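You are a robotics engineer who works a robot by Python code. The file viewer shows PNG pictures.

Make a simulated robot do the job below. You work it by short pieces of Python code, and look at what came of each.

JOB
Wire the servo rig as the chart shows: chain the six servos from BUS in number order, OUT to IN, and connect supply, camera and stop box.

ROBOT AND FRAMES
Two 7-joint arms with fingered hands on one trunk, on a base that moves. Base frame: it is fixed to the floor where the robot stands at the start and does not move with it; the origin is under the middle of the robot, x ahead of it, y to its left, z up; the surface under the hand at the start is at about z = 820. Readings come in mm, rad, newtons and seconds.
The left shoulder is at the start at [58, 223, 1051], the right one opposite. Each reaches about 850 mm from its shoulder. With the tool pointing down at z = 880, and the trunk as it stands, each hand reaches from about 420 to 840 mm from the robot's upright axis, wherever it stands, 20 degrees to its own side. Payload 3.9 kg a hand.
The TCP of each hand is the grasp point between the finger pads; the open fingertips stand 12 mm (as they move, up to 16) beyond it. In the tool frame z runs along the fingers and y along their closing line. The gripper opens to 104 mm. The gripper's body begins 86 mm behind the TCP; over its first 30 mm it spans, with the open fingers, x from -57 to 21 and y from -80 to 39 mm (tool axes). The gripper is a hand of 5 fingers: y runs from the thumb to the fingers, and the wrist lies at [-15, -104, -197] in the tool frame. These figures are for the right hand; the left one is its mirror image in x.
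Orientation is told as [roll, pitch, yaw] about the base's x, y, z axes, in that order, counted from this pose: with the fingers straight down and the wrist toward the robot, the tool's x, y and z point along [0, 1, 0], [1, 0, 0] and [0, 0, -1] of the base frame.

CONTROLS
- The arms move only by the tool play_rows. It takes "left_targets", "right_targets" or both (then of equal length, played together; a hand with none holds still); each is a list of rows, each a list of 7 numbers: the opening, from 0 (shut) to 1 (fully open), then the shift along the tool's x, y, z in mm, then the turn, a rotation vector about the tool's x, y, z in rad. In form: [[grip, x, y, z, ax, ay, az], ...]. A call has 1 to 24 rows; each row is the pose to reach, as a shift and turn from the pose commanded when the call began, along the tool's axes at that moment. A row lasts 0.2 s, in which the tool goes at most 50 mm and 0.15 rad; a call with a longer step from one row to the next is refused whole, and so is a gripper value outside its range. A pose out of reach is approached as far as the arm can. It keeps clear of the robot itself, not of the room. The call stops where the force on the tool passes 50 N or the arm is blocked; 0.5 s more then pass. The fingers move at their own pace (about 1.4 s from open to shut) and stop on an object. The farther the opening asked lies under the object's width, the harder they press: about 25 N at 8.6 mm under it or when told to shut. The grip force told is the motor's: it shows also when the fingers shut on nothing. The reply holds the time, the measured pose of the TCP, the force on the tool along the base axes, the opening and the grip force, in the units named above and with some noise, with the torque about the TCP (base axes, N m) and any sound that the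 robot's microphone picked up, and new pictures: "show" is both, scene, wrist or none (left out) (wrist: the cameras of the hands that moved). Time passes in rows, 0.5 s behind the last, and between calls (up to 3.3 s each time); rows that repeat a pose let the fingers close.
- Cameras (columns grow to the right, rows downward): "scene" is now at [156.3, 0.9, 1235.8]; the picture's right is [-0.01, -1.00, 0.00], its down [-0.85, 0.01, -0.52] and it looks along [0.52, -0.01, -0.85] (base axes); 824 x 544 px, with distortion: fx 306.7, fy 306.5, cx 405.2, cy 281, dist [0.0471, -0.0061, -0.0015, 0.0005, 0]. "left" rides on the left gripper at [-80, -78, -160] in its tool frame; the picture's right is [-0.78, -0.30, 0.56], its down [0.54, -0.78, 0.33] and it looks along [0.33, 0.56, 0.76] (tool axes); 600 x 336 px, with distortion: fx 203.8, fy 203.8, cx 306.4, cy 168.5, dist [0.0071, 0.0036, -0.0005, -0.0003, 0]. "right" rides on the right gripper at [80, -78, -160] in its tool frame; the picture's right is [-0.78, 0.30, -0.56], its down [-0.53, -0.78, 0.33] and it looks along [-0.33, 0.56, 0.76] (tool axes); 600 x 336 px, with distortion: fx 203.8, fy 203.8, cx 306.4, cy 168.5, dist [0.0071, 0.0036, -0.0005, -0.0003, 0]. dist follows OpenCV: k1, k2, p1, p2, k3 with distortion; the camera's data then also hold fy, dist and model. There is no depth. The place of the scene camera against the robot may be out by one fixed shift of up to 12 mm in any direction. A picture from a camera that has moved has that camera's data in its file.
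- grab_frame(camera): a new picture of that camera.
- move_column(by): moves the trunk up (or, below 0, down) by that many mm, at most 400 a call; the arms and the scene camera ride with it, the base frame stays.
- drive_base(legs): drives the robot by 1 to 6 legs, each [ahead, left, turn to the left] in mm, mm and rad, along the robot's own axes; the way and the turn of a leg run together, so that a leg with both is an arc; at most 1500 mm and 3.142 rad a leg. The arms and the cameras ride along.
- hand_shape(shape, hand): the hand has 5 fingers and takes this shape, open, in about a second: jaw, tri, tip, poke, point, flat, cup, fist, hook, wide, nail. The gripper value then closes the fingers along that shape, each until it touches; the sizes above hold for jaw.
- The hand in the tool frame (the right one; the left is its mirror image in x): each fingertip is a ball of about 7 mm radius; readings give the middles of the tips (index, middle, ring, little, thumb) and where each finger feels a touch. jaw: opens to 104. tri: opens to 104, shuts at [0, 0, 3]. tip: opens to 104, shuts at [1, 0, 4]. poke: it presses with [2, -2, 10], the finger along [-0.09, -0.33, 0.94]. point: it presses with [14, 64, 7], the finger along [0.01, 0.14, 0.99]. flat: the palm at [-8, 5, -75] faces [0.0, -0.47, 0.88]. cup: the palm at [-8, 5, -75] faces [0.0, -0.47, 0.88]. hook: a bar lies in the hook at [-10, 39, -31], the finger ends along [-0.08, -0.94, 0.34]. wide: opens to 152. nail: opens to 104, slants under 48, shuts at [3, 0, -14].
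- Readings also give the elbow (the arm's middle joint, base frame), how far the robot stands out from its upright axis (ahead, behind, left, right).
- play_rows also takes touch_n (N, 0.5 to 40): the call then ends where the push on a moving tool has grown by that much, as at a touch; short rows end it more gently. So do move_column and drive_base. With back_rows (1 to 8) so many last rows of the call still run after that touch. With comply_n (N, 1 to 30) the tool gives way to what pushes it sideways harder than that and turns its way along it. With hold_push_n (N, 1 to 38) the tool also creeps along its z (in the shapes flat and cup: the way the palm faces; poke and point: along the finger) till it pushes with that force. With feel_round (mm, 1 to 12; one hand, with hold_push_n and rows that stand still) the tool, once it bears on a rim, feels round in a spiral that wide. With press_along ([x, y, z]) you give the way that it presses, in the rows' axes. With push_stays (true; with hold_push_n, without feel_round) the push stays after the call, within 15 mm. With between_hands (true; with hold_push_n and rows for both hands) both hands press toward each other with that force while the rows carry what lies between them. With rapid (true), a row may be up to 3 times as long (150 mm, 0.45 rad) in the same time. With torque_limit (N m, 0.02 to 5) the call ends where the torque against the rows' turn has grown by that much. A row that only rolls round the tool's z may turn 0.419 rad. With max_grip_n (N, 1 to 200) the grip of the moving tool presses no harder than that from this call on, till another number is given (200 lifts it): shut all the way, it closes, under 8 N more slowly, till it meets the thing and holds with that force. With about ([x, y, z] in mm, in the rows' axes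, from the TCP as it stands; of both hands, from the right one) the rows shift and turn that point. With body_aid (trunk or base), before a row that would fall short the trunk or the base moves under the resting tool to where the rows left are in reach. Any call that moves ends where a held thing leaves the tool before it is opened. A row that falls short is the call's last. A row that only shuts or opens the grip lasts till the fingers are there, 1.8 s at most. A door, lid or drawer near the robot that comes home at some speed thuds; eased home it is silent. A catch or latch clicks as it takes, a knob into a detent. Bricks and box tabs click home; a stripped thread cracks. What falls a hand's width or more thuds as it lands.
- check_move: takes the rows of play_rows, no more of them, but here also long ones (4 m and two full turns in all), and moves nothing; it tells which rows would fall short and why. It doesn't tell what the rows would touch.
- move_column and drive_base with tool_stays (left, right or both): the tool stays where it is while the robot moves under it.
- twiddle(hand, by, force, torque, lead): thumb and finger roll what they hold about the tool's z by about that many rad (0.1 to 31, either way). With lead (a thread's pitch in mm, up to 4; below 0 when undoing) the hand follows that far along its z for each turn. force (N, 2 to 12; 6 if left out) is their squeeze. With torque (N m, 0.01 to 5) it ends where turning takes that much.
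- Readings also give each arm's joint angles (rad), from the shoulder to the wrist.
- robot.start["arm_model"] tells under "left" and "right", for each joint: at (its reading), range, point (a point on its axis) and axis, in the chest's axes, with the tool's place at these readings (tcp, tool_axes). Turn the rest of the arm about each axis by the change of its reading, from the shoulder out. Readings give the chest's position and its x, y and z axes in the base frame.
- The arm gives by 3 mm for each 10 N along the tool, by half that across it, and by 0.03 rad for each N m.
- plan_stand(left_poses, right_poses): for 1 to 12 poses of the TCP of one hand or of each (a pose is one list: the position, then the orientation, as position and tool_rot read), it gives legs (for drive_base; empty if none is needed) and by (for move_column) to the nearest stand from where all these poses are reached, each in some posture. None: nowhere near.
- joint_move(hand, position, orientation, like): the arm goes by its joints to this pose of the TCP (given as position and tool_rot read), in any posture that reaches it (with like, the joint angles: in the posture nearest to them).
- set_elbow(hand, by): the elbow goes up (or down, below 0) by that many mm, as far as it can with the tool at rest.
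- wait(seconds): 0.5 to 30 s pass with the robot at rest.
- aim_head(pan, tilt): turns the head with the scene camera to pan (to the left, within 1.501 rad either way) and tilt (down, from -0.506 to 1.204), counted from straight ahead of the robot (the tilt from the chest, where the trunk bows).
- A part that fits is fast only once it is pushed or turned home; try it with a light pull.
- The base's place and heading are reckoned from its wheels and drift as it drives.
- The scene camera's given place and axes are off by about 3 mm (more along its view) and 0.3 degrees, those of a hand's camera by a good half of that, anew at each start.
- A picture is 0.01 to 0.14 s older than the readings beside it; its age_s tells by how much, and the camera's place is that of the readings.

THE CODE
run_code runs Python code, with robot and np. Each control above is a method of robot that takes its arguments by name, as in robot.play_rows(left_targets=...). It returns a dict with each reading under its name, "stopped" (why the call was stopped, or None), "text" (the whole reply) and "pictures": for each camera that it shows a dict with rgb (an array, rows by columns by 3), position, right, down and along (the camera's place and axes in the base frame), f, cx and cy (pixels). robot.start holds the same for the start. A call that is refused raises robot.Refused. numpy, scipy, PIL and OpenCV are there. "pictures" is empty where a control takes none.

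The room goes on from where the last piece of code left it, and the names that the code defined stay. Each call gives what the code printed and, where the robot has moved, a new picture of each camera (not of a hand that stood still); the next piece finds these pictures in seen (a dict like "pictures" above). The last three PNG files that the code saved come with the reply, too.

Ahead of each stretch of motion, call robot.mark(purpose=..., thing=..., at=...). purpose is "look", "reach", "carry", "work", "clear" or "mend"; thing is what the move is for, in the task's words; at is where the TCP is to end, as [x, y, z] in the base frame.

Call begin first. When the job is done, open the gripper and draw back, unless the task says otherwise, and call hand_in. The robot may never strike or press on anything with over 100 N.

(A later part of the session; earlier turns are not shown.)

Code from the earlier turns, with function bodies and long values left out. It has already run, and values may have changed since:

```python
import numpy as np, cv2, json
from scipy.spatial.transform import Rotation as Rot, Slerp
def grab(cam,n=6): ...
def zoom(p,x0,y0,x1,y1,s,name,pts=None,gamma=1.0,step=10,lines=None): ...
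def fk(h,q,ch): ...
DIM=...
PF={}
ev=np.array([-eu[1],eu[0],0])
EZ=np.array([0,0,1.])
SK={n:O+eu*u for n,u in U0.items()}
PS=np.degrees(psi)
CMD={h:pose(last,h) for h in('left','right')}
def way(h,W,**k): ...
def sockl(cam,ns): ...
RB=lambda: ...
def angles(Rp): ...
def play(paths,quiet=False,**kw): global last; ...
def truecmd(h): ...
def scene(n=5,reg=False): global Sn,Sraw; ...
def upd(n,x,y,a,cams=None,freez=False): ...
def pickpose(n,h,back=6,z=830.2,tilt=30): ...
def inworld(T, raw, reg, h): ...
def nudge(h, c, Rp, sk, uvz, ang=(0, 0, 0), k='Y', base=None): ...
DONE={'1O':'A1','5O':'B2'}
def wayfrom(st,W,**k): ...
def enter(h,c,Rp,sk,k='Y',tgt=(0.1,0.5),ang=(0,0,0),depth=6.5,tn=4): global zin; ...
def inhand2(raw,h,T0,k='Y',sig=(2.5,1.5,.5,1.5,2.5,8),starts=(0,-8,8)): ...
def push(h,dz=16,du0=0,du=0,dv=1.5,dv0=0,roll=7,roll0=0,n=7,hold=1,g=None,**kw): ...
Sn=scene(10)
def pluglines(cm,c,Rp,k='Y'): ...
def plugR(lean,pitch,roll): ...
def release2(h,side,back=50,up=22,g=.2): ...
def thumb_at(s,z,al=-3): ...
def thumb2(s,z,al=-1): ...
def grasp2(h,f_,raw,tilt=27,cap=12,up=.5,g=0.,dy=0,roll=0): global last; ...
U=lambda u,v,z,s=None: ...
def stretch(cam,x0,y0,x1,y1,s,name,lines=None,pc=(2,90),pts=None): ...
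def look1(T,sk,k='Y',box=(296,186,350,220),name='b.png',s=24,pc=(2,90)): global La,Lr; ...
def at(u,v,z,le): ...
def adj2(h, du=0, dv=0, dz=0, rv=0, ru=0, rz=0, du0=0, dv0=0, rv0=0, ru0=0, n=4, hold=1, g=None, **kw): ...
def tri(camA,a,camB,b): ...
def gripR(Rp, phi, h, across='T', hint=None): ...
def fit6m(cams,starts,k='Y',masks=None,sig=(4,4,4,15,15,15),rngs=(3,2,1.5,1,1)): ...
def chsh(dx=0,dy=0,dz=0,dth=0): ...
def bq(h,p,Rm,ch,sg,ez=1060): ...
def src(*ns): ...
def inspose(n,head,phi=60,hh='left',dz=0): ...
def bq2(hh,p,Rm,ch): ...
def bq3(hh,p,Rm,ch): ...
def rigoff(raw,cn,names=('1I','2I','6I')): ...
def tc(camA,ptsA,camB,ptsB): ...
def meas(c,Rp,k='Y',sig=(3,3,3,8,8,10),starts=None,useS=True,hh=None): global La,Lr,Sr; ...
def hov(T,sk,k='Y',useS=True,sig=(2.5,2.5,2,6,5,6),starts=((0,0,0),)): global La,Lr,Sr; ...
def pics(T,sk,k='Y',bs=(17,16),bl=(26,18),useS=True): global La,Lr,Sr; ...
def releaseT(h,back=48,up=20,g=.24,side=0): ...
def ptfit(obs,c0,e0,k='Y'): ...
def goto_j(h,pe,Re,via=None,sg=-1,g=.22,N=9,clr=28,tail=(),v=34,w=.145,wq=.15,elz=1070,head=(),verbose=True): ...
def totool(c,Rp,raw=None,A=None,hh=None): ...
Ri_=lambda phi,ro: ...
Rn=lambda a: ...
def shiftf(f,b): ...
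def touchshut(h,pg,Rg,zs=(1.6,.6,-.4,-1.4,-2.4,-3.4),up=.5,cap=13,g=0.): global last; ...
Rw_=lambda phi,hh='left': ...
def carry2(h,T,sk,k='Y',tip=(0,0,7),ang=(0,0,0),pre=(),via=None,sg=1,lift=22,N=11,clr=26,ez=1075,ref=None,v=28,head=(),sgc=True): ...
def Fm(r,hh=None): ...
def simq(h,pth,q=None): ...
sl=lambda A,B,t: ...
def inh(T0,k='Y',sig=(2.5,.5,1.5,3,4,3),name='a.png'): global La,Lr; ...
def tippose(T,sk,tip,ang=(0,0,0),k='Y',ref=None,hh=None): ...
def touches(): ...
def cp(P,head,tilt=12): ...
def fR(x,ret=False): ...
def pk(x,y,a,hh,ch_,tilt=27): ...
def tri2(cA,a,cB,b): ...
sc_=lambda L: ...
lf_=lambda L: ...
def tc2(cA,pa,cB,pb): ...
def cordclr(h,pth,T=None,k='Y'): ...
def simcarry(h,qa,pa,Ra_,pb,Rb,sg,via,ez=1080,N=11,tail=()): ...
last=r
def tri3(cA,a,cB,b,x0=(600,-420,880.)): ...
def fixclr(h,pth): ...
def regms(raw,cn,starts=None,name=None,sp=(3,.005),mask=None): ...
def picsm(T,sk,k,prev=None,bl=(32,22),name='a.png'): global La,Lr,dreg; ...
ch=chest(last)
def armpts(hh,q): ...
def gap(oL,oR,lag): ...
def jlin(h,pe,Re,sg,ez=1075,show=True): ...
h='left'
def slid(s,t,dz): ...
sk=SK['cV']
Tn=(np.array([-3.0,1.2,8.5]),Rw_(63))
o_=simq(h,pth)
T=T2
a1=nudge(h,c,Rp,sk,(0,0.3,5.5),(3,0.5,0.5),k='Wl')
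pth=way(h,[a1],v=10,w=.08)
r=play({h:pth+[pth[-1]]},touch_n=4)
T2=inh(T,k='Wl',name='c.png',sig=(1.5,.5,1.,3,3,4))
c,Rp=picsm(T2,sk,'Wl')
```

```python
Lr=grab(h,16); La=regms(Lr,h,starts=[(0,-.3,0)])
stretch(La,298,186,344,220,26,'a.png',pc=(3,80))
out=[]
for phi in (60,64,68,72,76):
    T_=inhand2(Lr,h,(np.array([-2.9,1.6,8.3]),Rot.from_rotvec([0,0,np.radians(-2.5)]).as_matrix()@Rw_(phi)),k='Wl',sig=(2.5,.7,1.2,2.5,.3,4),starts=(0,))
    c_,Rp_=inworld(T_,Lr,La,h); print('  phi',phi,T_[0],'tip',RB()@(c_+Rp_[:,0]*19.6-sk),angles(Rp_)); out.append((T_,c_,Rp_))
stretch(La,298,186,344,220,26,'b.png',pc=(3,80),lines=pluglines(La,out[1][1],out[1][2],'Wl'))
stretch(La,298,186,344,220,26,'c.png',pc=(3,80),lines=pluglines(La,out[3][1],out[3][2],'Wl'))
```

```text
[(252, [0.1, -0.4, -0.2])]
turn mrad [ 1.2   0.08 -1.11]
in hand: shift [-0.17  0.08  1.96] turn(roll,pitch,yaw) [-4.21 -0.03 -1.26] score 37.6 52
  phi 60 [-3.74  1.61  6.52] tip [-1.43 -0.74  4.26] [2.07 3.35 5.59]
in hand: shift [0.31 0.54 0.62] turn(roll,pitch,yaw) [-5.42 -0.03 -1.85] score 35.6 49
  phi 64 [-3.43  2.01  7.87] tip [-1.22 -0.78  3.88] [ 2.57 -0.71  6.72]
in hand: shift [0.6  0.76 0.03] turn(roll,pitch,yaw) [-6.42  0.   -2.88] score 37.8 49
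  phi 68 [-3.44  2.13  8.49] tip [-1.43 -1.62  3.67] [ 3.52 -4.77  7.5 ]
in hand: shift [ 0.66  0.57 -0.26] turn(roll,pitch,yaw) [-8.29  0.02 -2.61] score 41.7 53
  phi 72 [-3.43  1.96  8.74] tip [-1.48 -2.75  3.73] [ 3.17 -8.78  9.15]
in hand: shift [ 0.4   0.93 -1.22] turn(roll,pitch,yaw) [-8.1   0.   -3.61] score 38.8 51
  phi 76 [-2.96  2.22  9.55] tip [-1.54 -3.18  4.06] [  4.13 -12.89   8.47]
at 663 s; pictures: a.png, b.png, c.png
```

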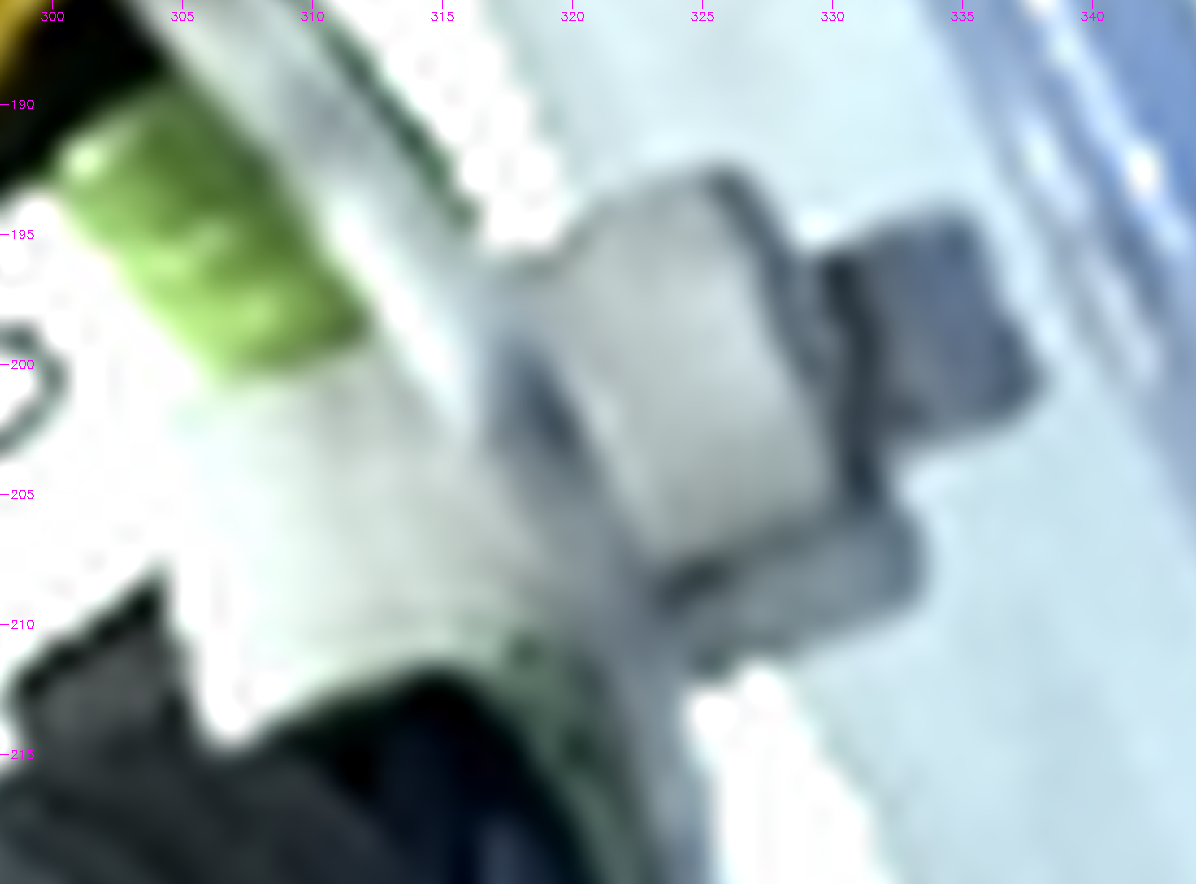

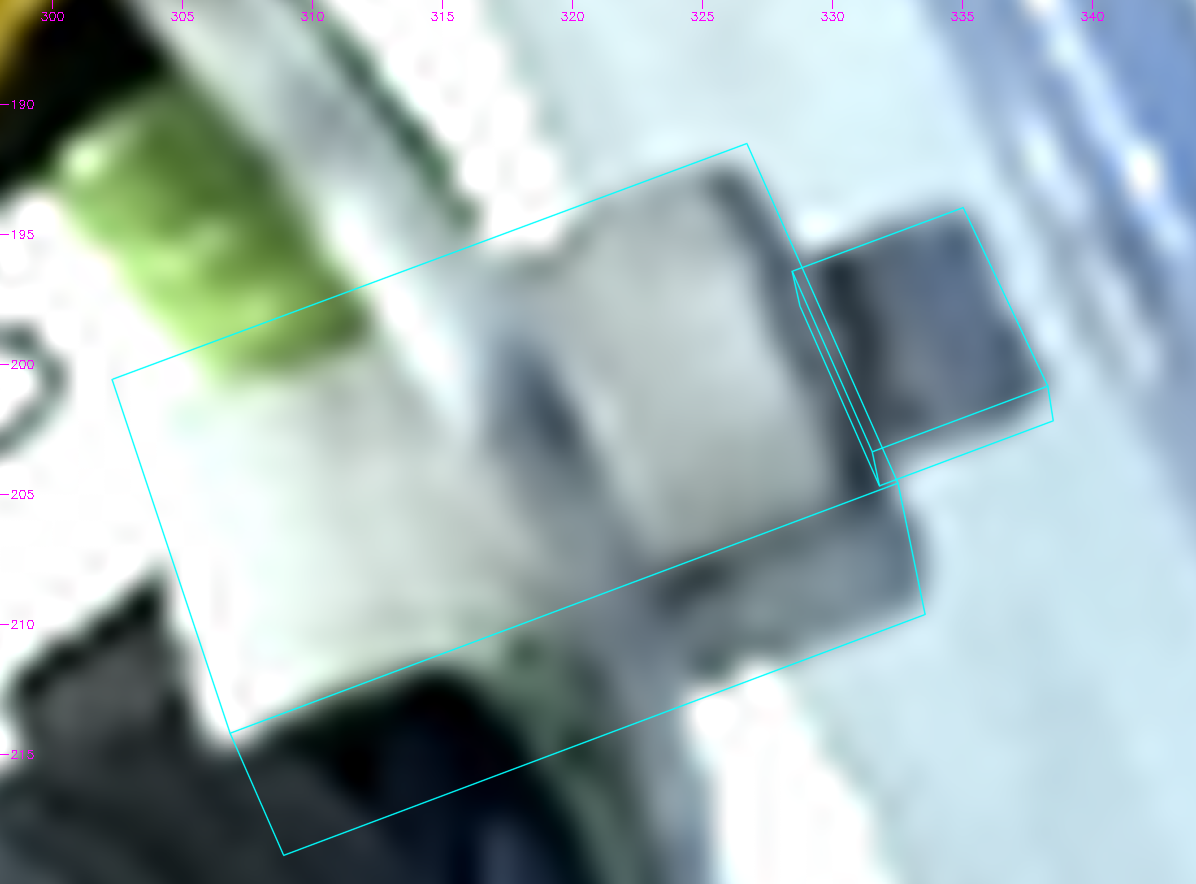

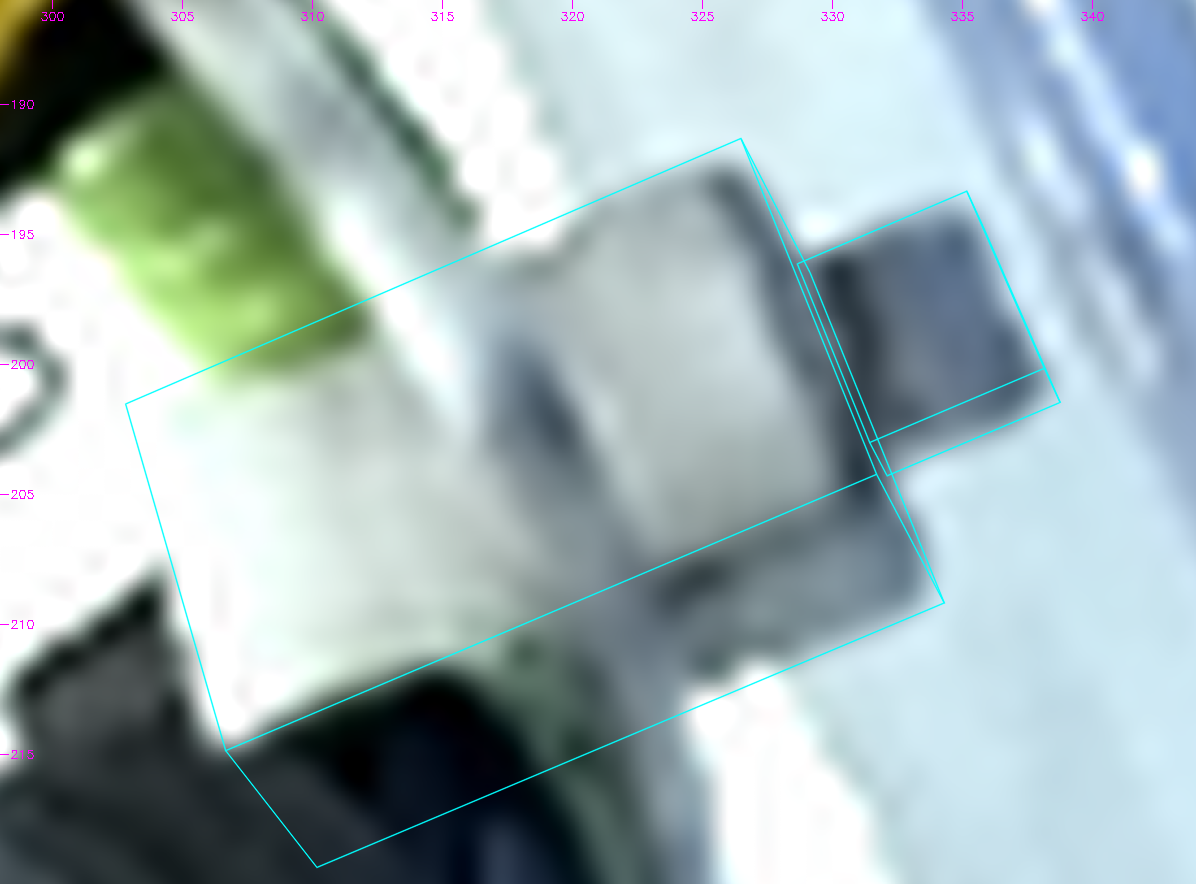

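```python
T,c,Rp=out[3]; CMD[h]=(truecmd(h),CMD[h][1])
a1=nudge(h,c,Rp,sk,(0,0.1,2.6),(-2.5,1.5,-5),k='Wl')
pth=way(h,[a1],v=5,w=.05)
r=play({h:pth+[pth[-1]]},touch_n=3)
grab(h,1); Lr=grab(h,16); La=regms(Lr,h)
out=[]
for phi in (64,68,72,76):
    T_=inhand2(Lr,h,(np.array([-3.3,1.8,8.5]),Rot.from_rotvec([0,0,np.radians(-1.5)]).as_matrix()@Rw_(phi)),k='Wl',sig=(2.5,.7,1.2,2.5,.3,4),starts=(0,))
    c_,Rp_=inworld(T_,Lr,La,h); print('  phi',phi,T_[0],'tip',RB()@(c_+Rp_[:,0]*19.6-sk),angles(Rp_)); out.append((T_,c_,Rp_))
stretch(La,298,184,346,220,24,'a.png',pc=(3,80))
stretch(La,298,184,346,220,24,'c.png',pc=(3,80),lines=pluglines(La,out[2][1],out[2][2],'Wl')+sockl(La,['cV']))
```

```text
t 664.4 stopped None
  left [738.2 177.  902.4] dcmd [-0.28 -1.06  0.18] drot [-0.13  0.22  0.26] F [0.8, -0.9, 0.2] T [-0.01, -0.01, 0.0] w 9.4 gf 11.6 q [ 1.66  0.82 -1.67  1.5   0.9  -0.26 -0.62] 
    tips [-1.7, 11.1, 4.4] [-0.4, -13.0, 3.3]
   left_touch [[-1.2, 8.3, 4.4], None, None, None, [0.0, -8.1, 3.6]]
   left joints allow a turn about the tool's z of [0.175, -1.571]
[(204, [0.4, -1.8, 0.3]), (202, [0.4, -1.8, 0.3]), (202, [0.4, -1.8, 0.3]), (202, [0.4, -1.8, 0.3]), (201, [0.4, -1.8, 0.3])]
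turn mrad [-2.39  4.04  3.81]
in hand: shift [-0.38  0.02  0.86] turn(roll,pitch,yaw) [-6.91 -0.05 -0.36] score 37.1 46
  phi 64 [-3.34  1.79  7.55] tip [-0.13  0.96  3.69] [-0.3   0.67  3.5 ]
in hand: shift [-0.19  0.28  0.31] turn(roll,pitch,yaw) [-7.44 -0.   -1.51] score 37.2 43
  phi 68 [-3.24  1.95  8.13] tip [-0.41  0.16  3.57] [ 1.09 -3.28  3.93]
in hand: shift [0.04 0.16 0.02] turn(roll,pitch,yaw) [-8.53 -0.   -1.48] score 43.0 53
  phi 72 [-3.34  1.84  8.49] tip [-0.58 -0.92  3.45] [ 1.31 -7.29  4.87]
in hand: shift [-0.09  0.44 -0.56] turn(roll,pitch,yaw) [-8.51  0.   -2.75] score 37.4 52
  phi 76 [-3.07  1.99  9.  ] tip [-0.9  -1.7   3.71] [  2.86 -11.29   4.41]
at 664 s; pictures: scene, left, a.png, c.png
```

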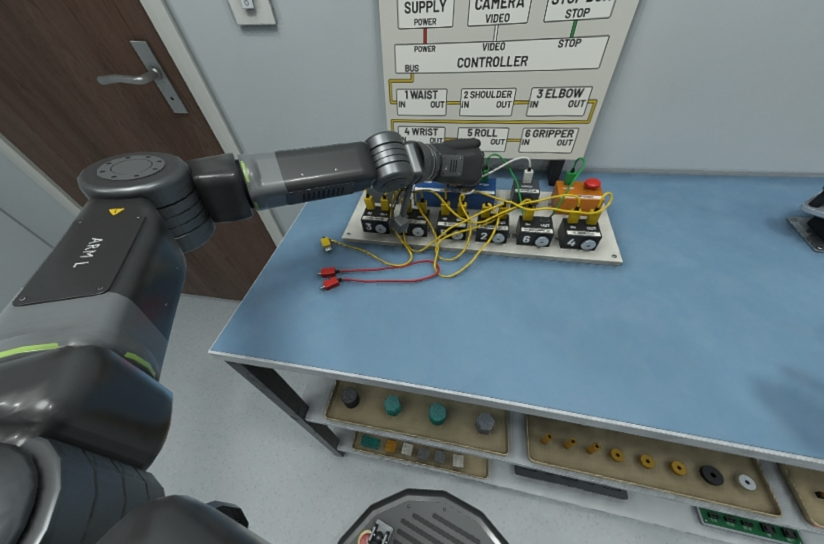

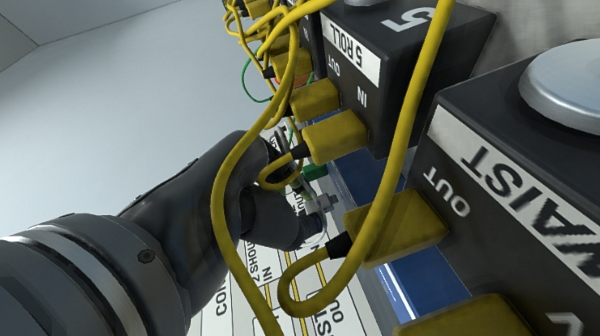

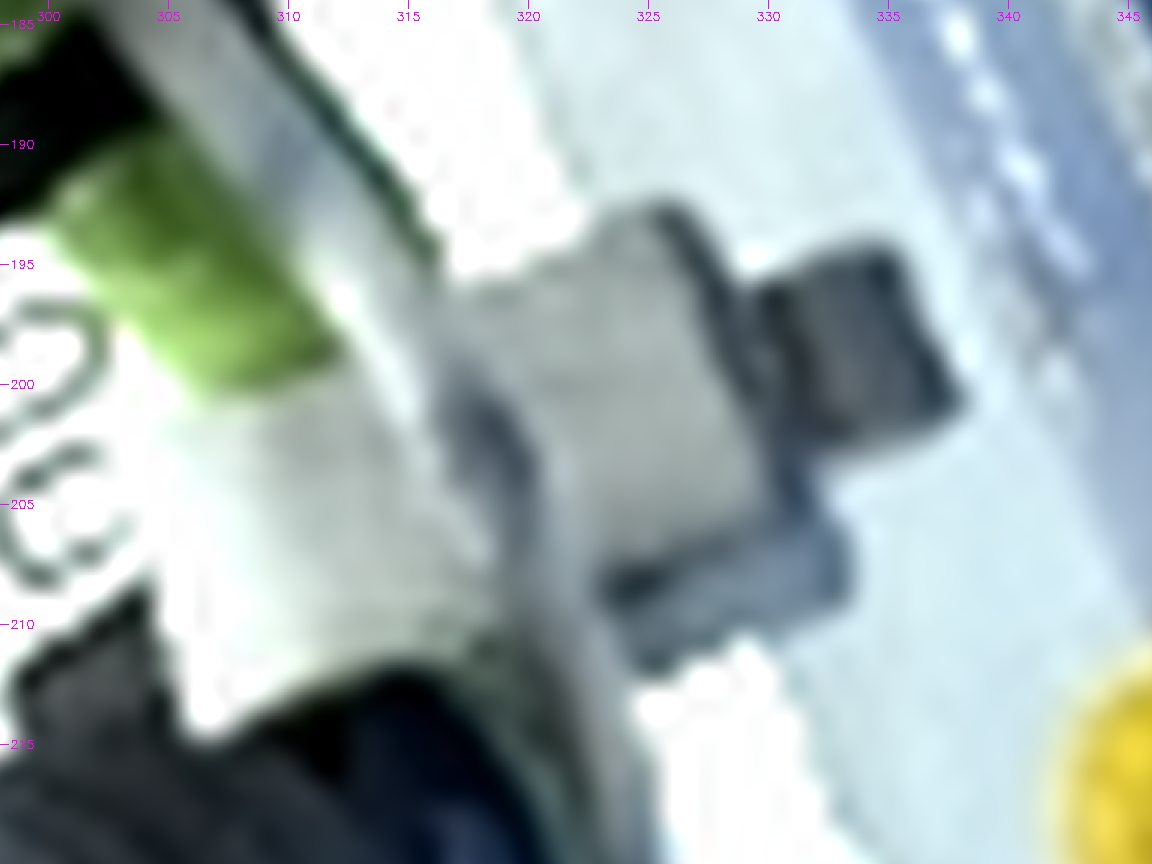

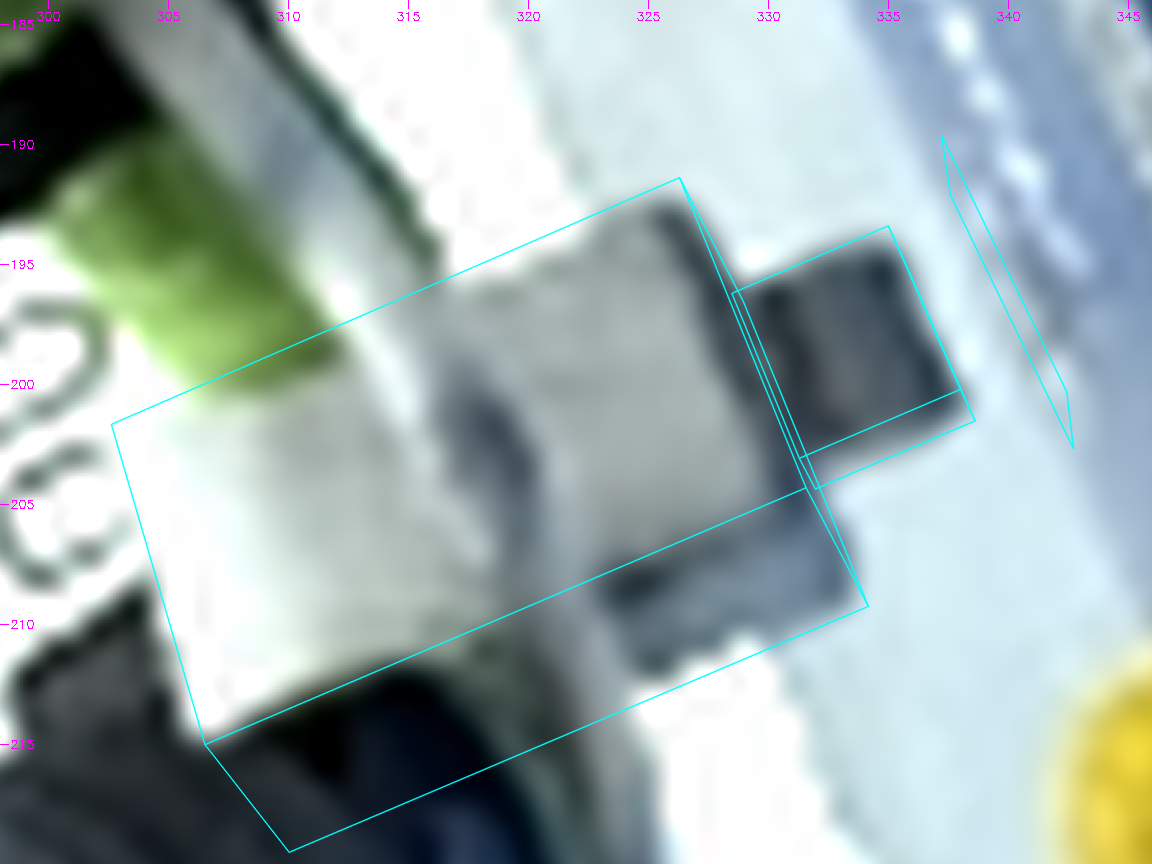

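```python
T,c,Rp=out[2]; CMD[h]=(truecmd(h),CMD[h][1])
robot.mark(purpose='work',thing='push the white plug into the controller VIDEO socket',at=[float(x) for x in SK['cV']+EZ*20-ev*6])
enter(h,c,Rp,sk,k='Wl',tgt=(-0.1,0.2),ang=(-1,0,0),depth=5.5,tn=2.5)
Fm(last); touches()
c,Rp=picsm(T,sk,'Wl')
```

```text
t 666.3 stopped stopped in row 7 (left hand): the force on the tool changed by as much as was asked; the commanded pose now lies on the row's line, as far along as the tool got
  left [740.  177.5 897.4] dcmd [0. 0. 0.] drot [0. 0. 0.] F [0.3, -0.1, 1.4] T [0.0, 0.03, 0.01] w 9.2 gf 12.3 q [ 1.63  0.82 -1.64  1.5   0.88 -0.24 -0.61] 
    tips [-0.8, 14.0, 3.8] [-0.4, -12.0, 3.0]
   left_touch [[0.2, 8.0, 4.4], None, None, None, [-0.3, -7.3, 3.4]]
   left joints allow a turn about the tool's z of [0.175, -1.571]
   stopped in row 7 (left hand) the force on the tool changed by as much as was asked; the commanded pose now lies on the row's line, as far along as the tool got
moved [-0.06  1.87 -5.  ] -> tip z about -1.6
F uvz [0.2 0.3 1.4] heard None
touch pts [array([ 6.4,  0.3, 22.6]), array([-8.9,  0.3, 22.5])] mid [-1.25  0.3  22.55]
[(201, [-0.1, -0.4, -0.2]), (199, [-0.1, -0.4, -0.2]), (199, [-0.1, -0.4, -0.2]), (199, [-0.1, -0.4, -0.2]), (199, [-0.1, -0.4, -0.2])]
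turn mrad [0.61 0.8  2.79]
tip rel socket (u,v,z) [ 1.22  0.62 -1.87] axis [-0.   -0.12 -0.99] width dir [ 1.    0.08 -0.01]
angles [ 0.22 -6.9   4.83]
at 666 s; pictures: scene, left, a.png
```

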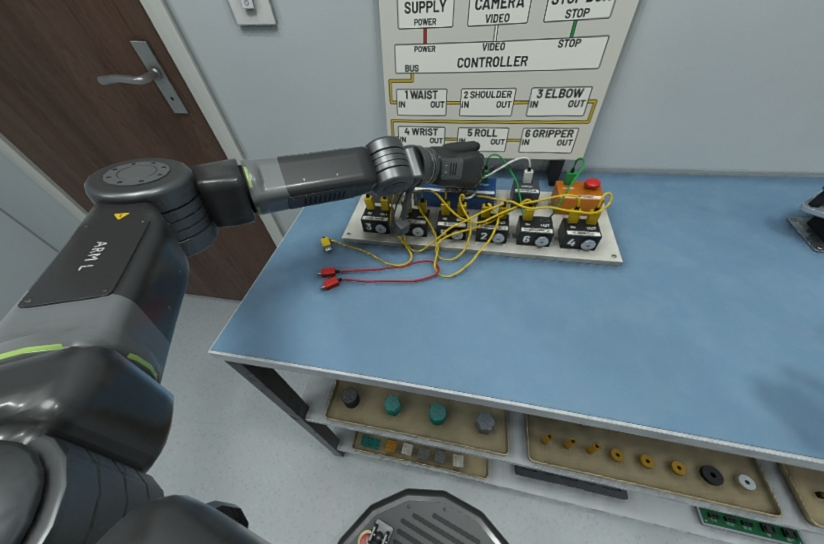

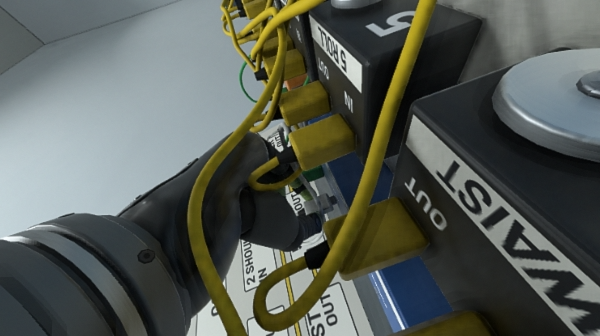

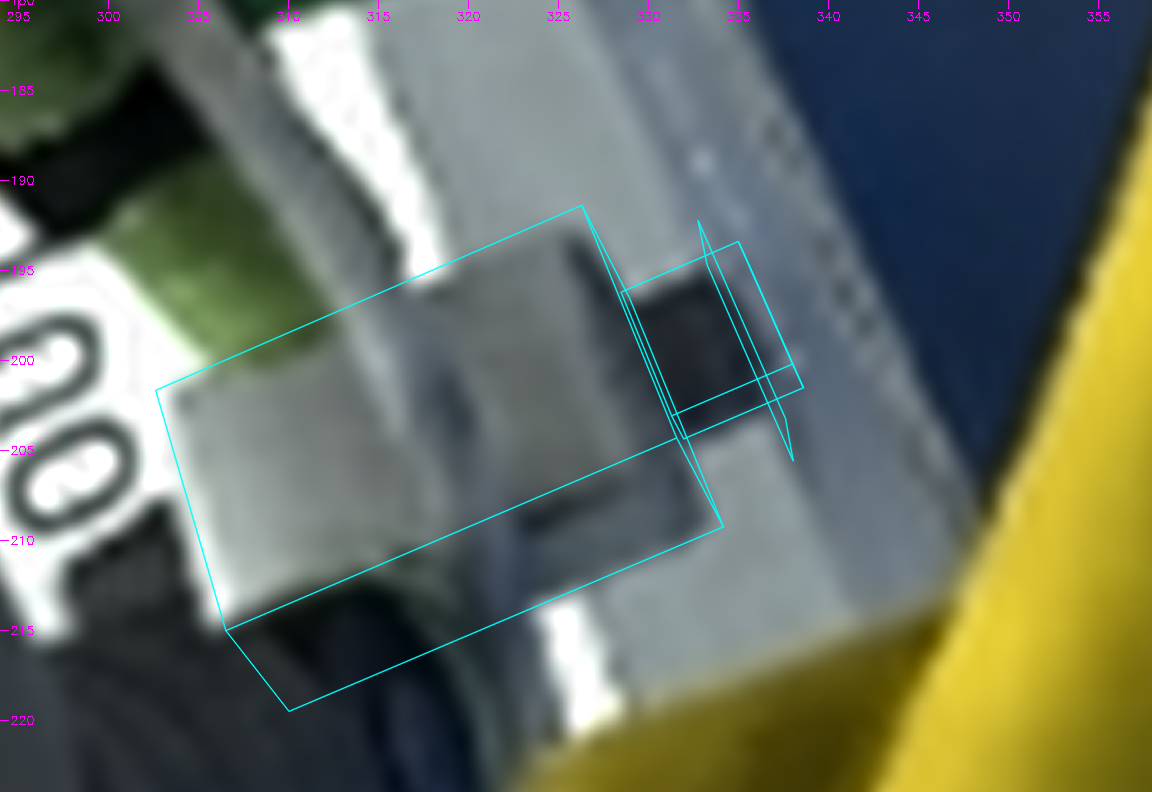

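```python
r=adj2(h,dv=-2.8,du=-0.3,dz=2.5,rz=2.5,n=4)
Fm(r); touches()
c,Rp=picsm(T,sk,'Wl')
```

```text
t 667.3 stopped None
  left [735.6 177.4 895.9] dcmd [-1.3  -1.2   1.15] drot [-0.01  0.06 -0.21] F [0.6, -1.0, 3.3] T [-0.01, 0.0, 0.0] w 9.1 gf 11.9 q [ 1.56  0.82 -1.55  1.52  0.76 -0.32 -0.54] 
    tips [-0.8, 14.0, 3.8] [1.3, -12.6, 3.4]
   left_touch [[1.1, 8.7, 4.1], None, None, None, [0.5, -7.1, 2.9]]
   left joints allow a turn about the tool's z of [3.665, -1.396]
moved [-0.94 -4.3  -1.5 ] F uvz [1.11 0.35 3.3 ]
F uvz [1.1 0.3 3.3] heard None
touch pts [array([ 6. , -3.6, 22. ]), array([-9.8, -4.4, 21.9])] mid [-1.9  -4.   21.95]
[(204, [1.3, -0.6, 0.5]), (204, [1.3, -0.6, 0.5]), (204, [1.3, -0.6, 0.5]), (203, [1.3, -0.6, 0.5]), (203, [1.3, -0.6, 0.5])]
turn mrad [ 3.33 -2.19 -7.86]
tip rel socket (u,v,z) [ 1.96 -2.32 -2.38] axis [ 0.   -0.12 -0.99] width dir [ 0.99  0.11 -0.01]
angles [-0.09 -6.88  6.45]
at 667 s; pictures: scene, a.png
```

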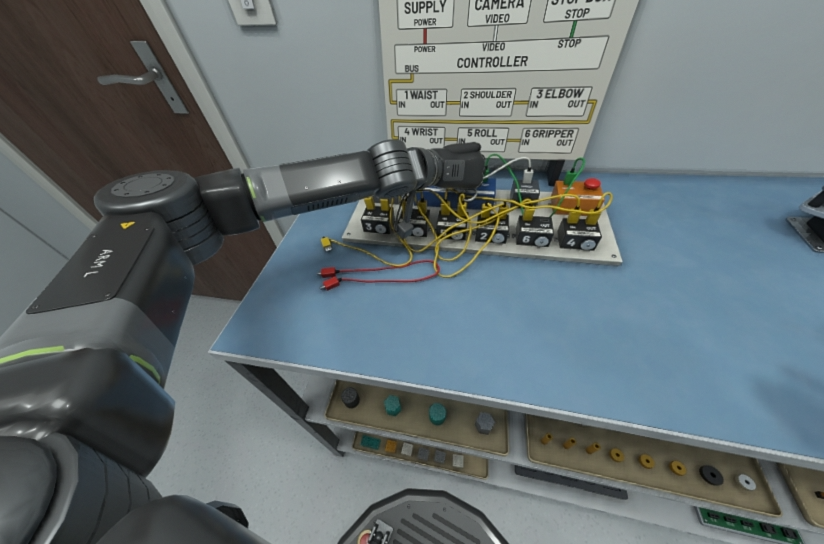

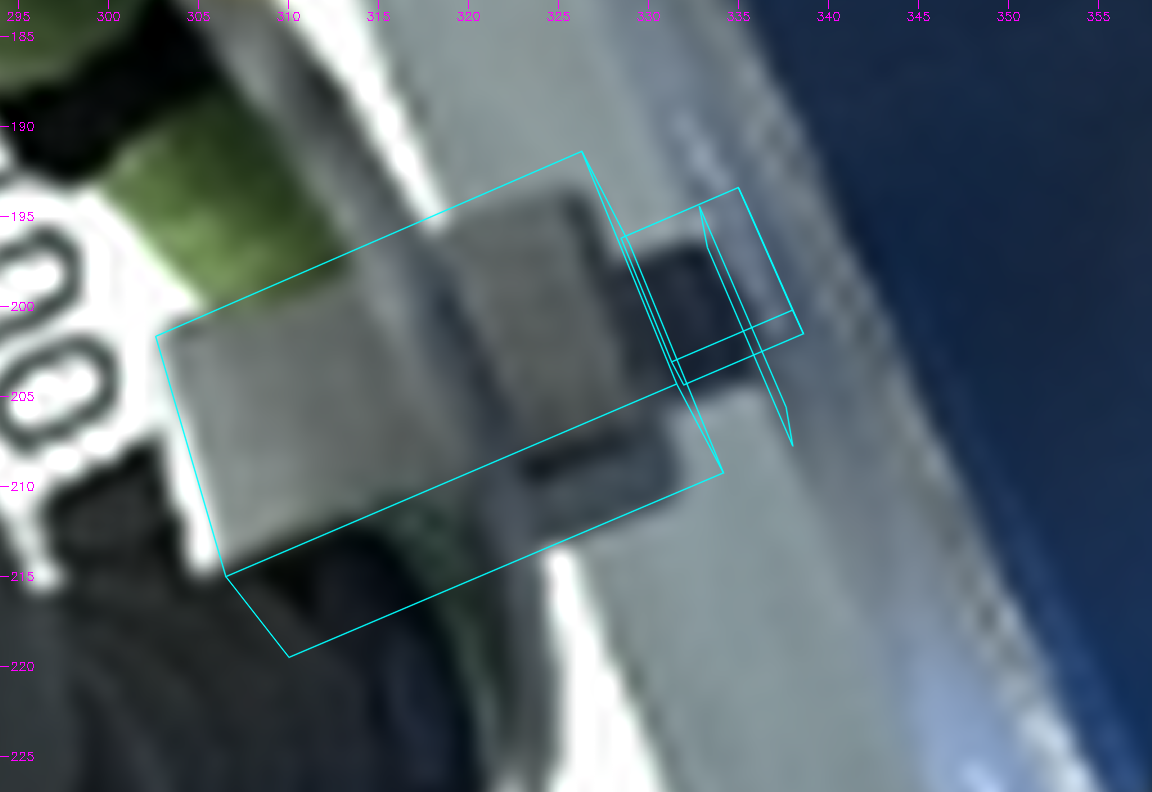

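```python
r=push(h,dz=13.5,du=-1.2,dv=2.7,roll=4,n=7)
Fm(r); touches()
Lr=grab(h,5); zoom(Lr,280,165,360,235,13,'a.png',gamma=.7)
```

```text
t 669.1 stopped None
  left [737.1 177.9 886.2] dcmd [-1.74 -2.38  4.91] drot [-0.26 -0.22 -0.36] F [0.3, -1.4, 10.3] T [-0.05, 0.13, -0.05] w 8.2 gf 11.9 q [ 1.47  0.82 -1.47  1.5   0.69 -0.26 -0.49] 
    tips [-3.4, 11.8, 4.4] [4.7, -9.8, 2.3]
   left_touch [[-3.6, 10.2, 4.6], None, None, None, [2.9, -5.9, 1.7]]
   left joints allow a turn about the tool's z of [0.349, -1.396]
   heard snap
F uvz [ 1.4 -0.  10.3] heard snap
touch pts [array([ 7.7, -3.6,  8.7]), array([-8.9, -3. , 14.5])] mid [-0.6 -3.3 11.6]
at 669 s; pictures: scene, left, a.png
```

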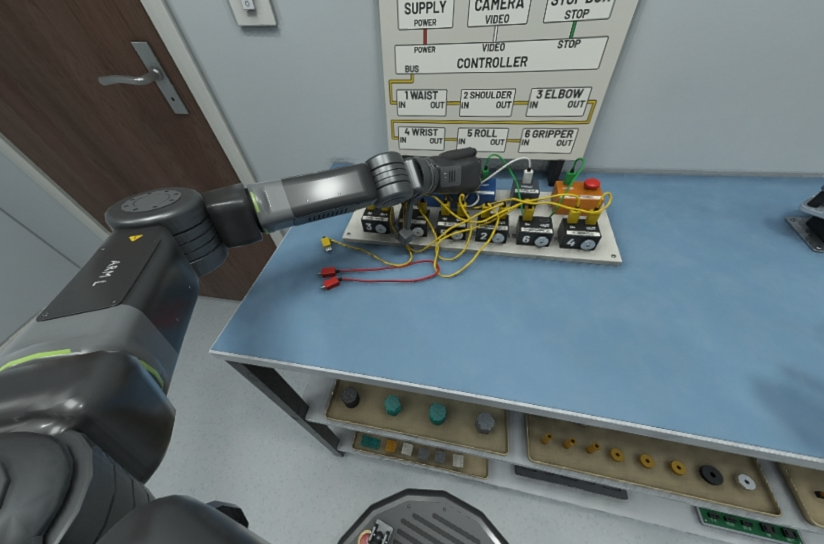

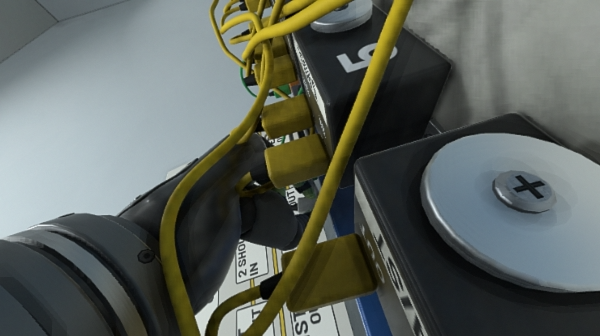

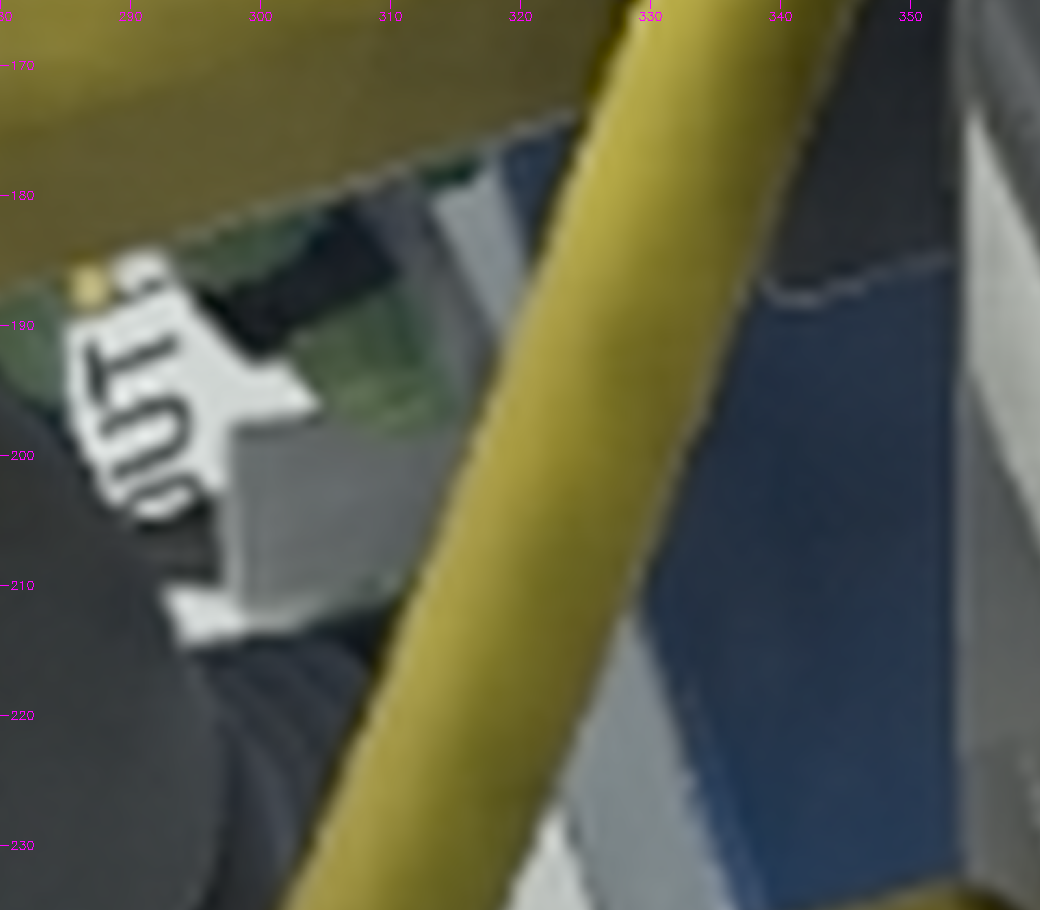

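```python
DONE['cV']='W1'
rows,end=release2(h,0,g=.19)
robot.mark(purpose='clear',thing='white plug in the controller',at=[float(x) for x in rows[-1][0]-ev*50+EZ*62])
r=play({h:rows}); print(r.get('heard'))
q_=rows[-1][0]
pth=way(h,[(q_-ev*16+EZ*16,end[1],.19),(q_-ev*52+EZ*62,end[1],.19)],v=14,rnd=8)
r=play({h:pth},touch_n=2.5); print(r.get('heard'))
scene(8); zoom(Sn,380,110,620,300,5,'a.png',gamma=.8)
Lr=grab(h,5); zoom(Lr,240,40,480,336,3.6,'b.png',gamma=.7,step=20)
```

```text
t 670.3 stopped None
  left [734.2 177.5 888.9] dcmd [-0.06 -0.69 -0.8 ] drot [-0.    0.24 -0.11] F [0.0, 0.2, 0.6] T [0.02, 0.05, -0.04] w 21.8 gf 0.1 q [ 1.48  0.84 -1.47  1.53  0.7  -0.28 -0.49] 
    tips [0.1, 18.6, 3.6] [-0.7, -20.9, 3.7]
   left joints allow a turn about the tool's z of [0.349, -1.396]
None
t 674.0 stopped None
  left [683.2 166.4 952.6] dcmd [-0.54  0.51  0.9 ] drot [-0.13 -0.02 -0.09] F [0.3, 0.6, -0.1] T [-0.03, -0.04, 0.01] w 19.3 gf 0.0 q [ 1.54  0.94 -1.39  1.8   0.7  -0.48 -0.43] 
    tips [0.0, 16.4, 3.8] [0.9, -18.3, 3.3]
   left joints allow a turn about the tool's z of [3.84, -2.094]
None
at 674 s; pictures: scene, left, a.png, b.png
```

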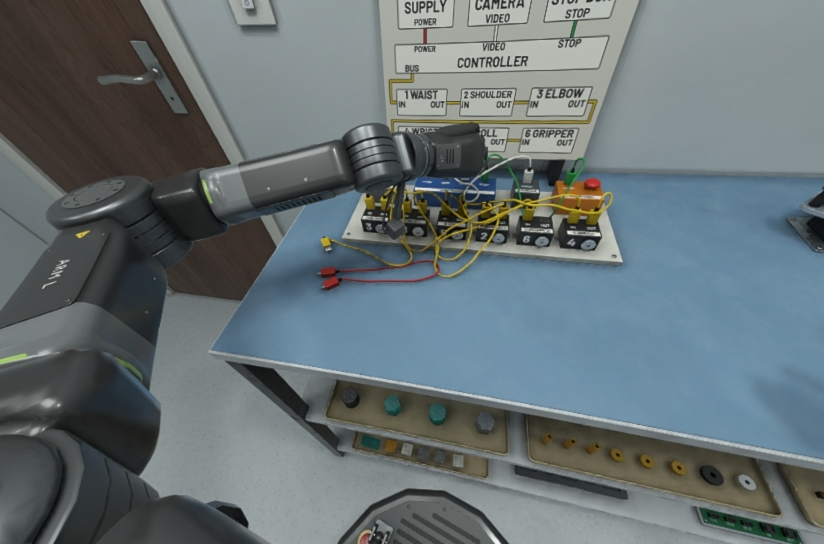

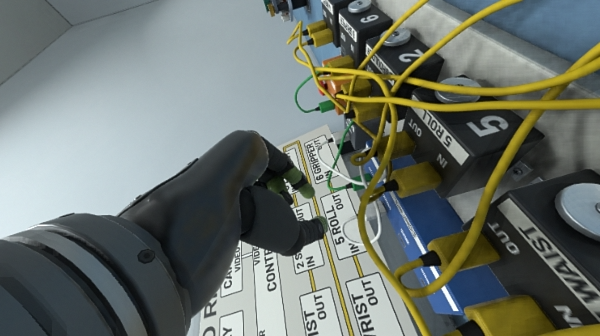

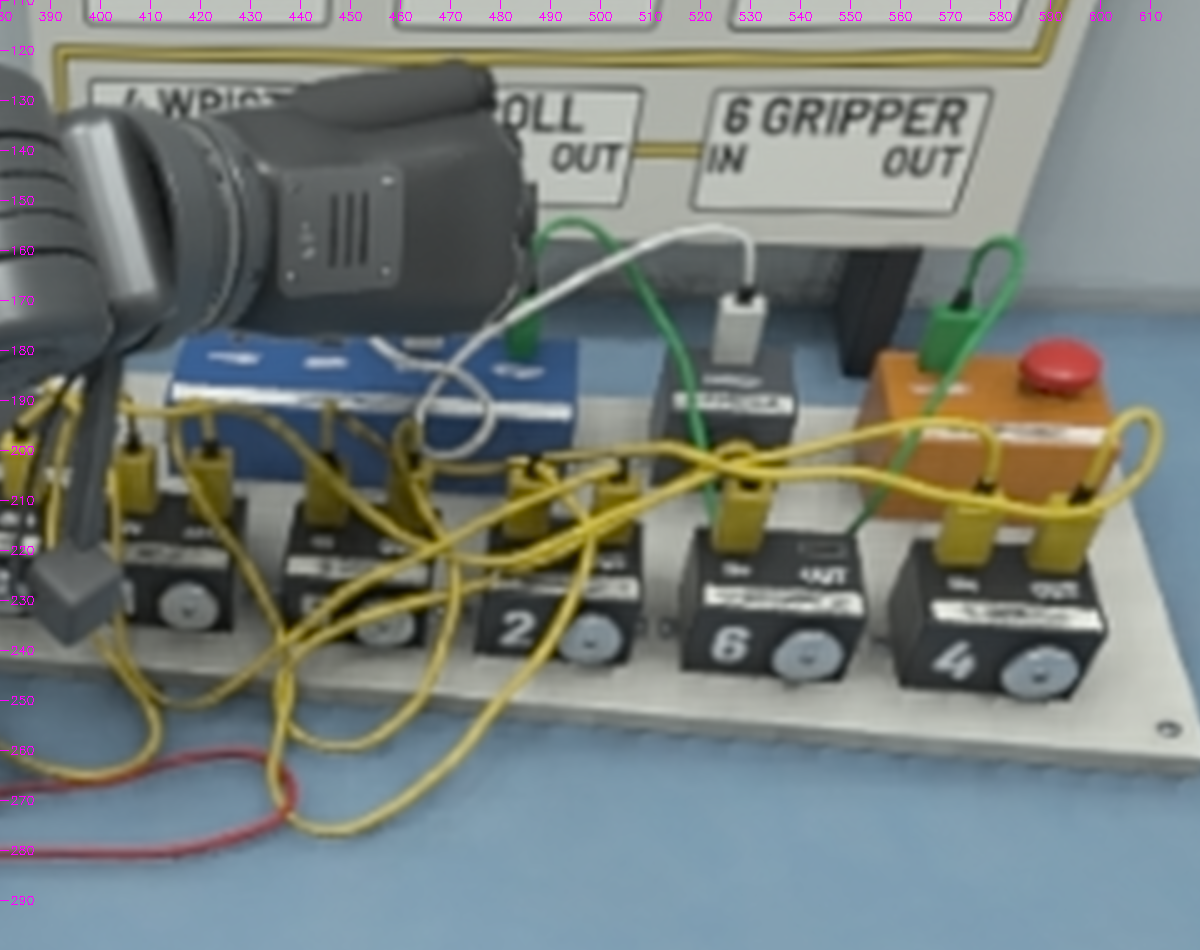

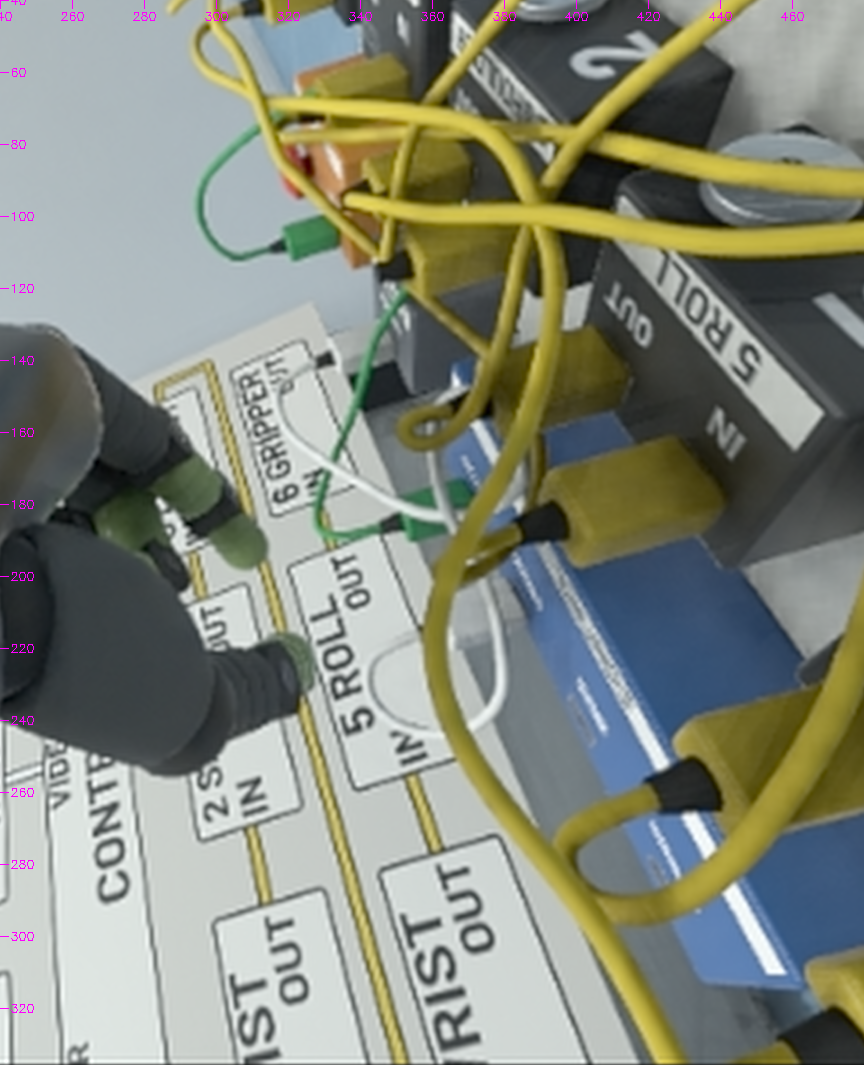

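```python
scene(8)
for n in ['C1','R1','R2']: upd(n,*PF[n][[0,1,3]])
for dx,dy in [(-50,200),(-58,235),(-66,270)]:
    c_=chsh(dx,dy); print('dx',dx,'dy',dy)
    print('   L C1',bq3('left',*pickpose('C1','left',5,829,27),c_),' L BUS',bq3('left',*inspose('BUS',PS,63,'left',-9),c_),bq('left',*inspose('BUS',PS,63,'left',-9),c_,-1))
    print('   R R2',bq3('right',*pickpose('R2','right',5,829,27),c_),' cP',bq3('right',*inspose('cP',PS-15,63,'right',-9),c_),' sup',bq3('right',*inspose('sup',PS-10,63,'right',-9),c_))
h='left'; CMD[h]=(truecmd(h),CMD[h][1]); p0,R0_=CMD[h]
pg,Rg=pickpose('C1',h,5,829,27); DR=np.array([-58,235,0.])
pthL=goto_j(h,pg-DR+EZ*160,Rg,via=[np.array([620,150,1015.])],sg=-1,g=.2,N=9,elz=1085,v=38,head=[(p0-ev*20+EZ*30,R0_,.2)])
oL=simq(h,pthL); cordclr(h,pthL)
```

```text
C1 [ 502.24  387.84  826.   -134.43] 10.8
R1 [436.8  337.19 826.   119.92] 12.5
R2 [424.49 325.86 826.   135.43] 19.1
dx -50 dy 200
   L C1 0.43/104/1100 0.40/105/1080  L BUS 0.31/106/ 988 0.43/106/1107 [ 1.72  0.34 -1.79  1.2   0.53 -0.42 -0.04] m0.74 ez1055 cd106
   R R2 0.48/106/1121 0.43/106/1140  cP 0.49/106/1025 0.43/106/1095  sup 0.30/106/1024 0.30/106/1024
dx -58 dy 235
   L C1 0.43/105/1103 0.42/105/1082  L BUS 0.29/106/ 989 0.43/106/1102 [ 1.74  0.22 -1.85  1.1   0.54 -0.4   0.02] m0.62 ez1063 cd106
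   R R2 0.42/106/1100 0.43/106/1138  cP 0.43/106/1050 0.43/106/1096  sup 0.40/106/1024 0.40/106/1024
dx -66 dy 270
   L C1 0.38/106/1106 0.43/106/1083  L BUS 0.29/106/ 992 0.43/106/1094 [ 1.73  0.1  -1.85  0.96  0.6  -0.39 -0.02] m0.51 ez1059 cd106
   R R2 0.37/106/1008 0.43/106/1134  cP 0.43/106/1074 0.43/106/1096  sup 0.44/106/1071 0.41/106/1092
cost 1.1
[ 1.59  0.97 -1.38  1.88  0.74 -0.56 -0.42] [664. 161. 982.] 106 1040 nose head  -39 elev  -84 | z head    9 tilt   65 | y head  -78 elev   4
[ 1.66  0.94 -1.32  1.83  1.08 -0.72 -0.33] [651. 157. 995.] 106 1055 nose head -122 elev  -70 | z head    9 tilt   47 | y head  -69 elev  12
[ 1.72  0.91 -1.27  1.74  1.37 -0.88 -0.26] [ 631.  152. 1008.] 106 1068 nose head -129 elev  -52 | z head    2 tilt   30 | y head  -60 elev  15
[ 1.74  0.89 -1.23  1.63  1.62 -1.04 -0.19] [ 610.  151. 1010.] 106 1073 nose head -132 elev  -34 | z head  -21 tilt   15 | y head  -52 elev  13
[ 1.73  0.86 -1.21  1.5   1.83 -1.19 -0.13] [ 588.  154. 1001.] 106 1071 nose head -134 elev  -17 | z head -101 tilt   12 | y head  -46 elev   7
[ 1.7   0.83 -1.2   1.36  2.02 -1.34 -0.07] [565. 157. 992.] 106 1063 nose head -134 elev   -1 | z head -134 tilt   26 | y head  -44 elev   0
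min clear [ 98. 125. 109.  92.  90. 100. 122.  70.  91.  70. 122. 128.]
14 rows: every row is in reach
camdist min 106.0 err 0.001 q end [ 1.71  0.84 -1.23  1.36  2.04 -1.33 -0.07] clear [ 98. 125. 109.  92.  90. 100. 122.  70.  91.  70. 122. 128.]
cord clear [103. 129.  83.  65.  66.  60.  98.  33.  62.  43. 124. 110.  76.  77.  58.  19.] at end [236. 202. 148.  65.  66.  78.  98. 101. 137. 110. 133. 221. 153. 157. 140.  74.]
at 674 s; pictures: scene
```

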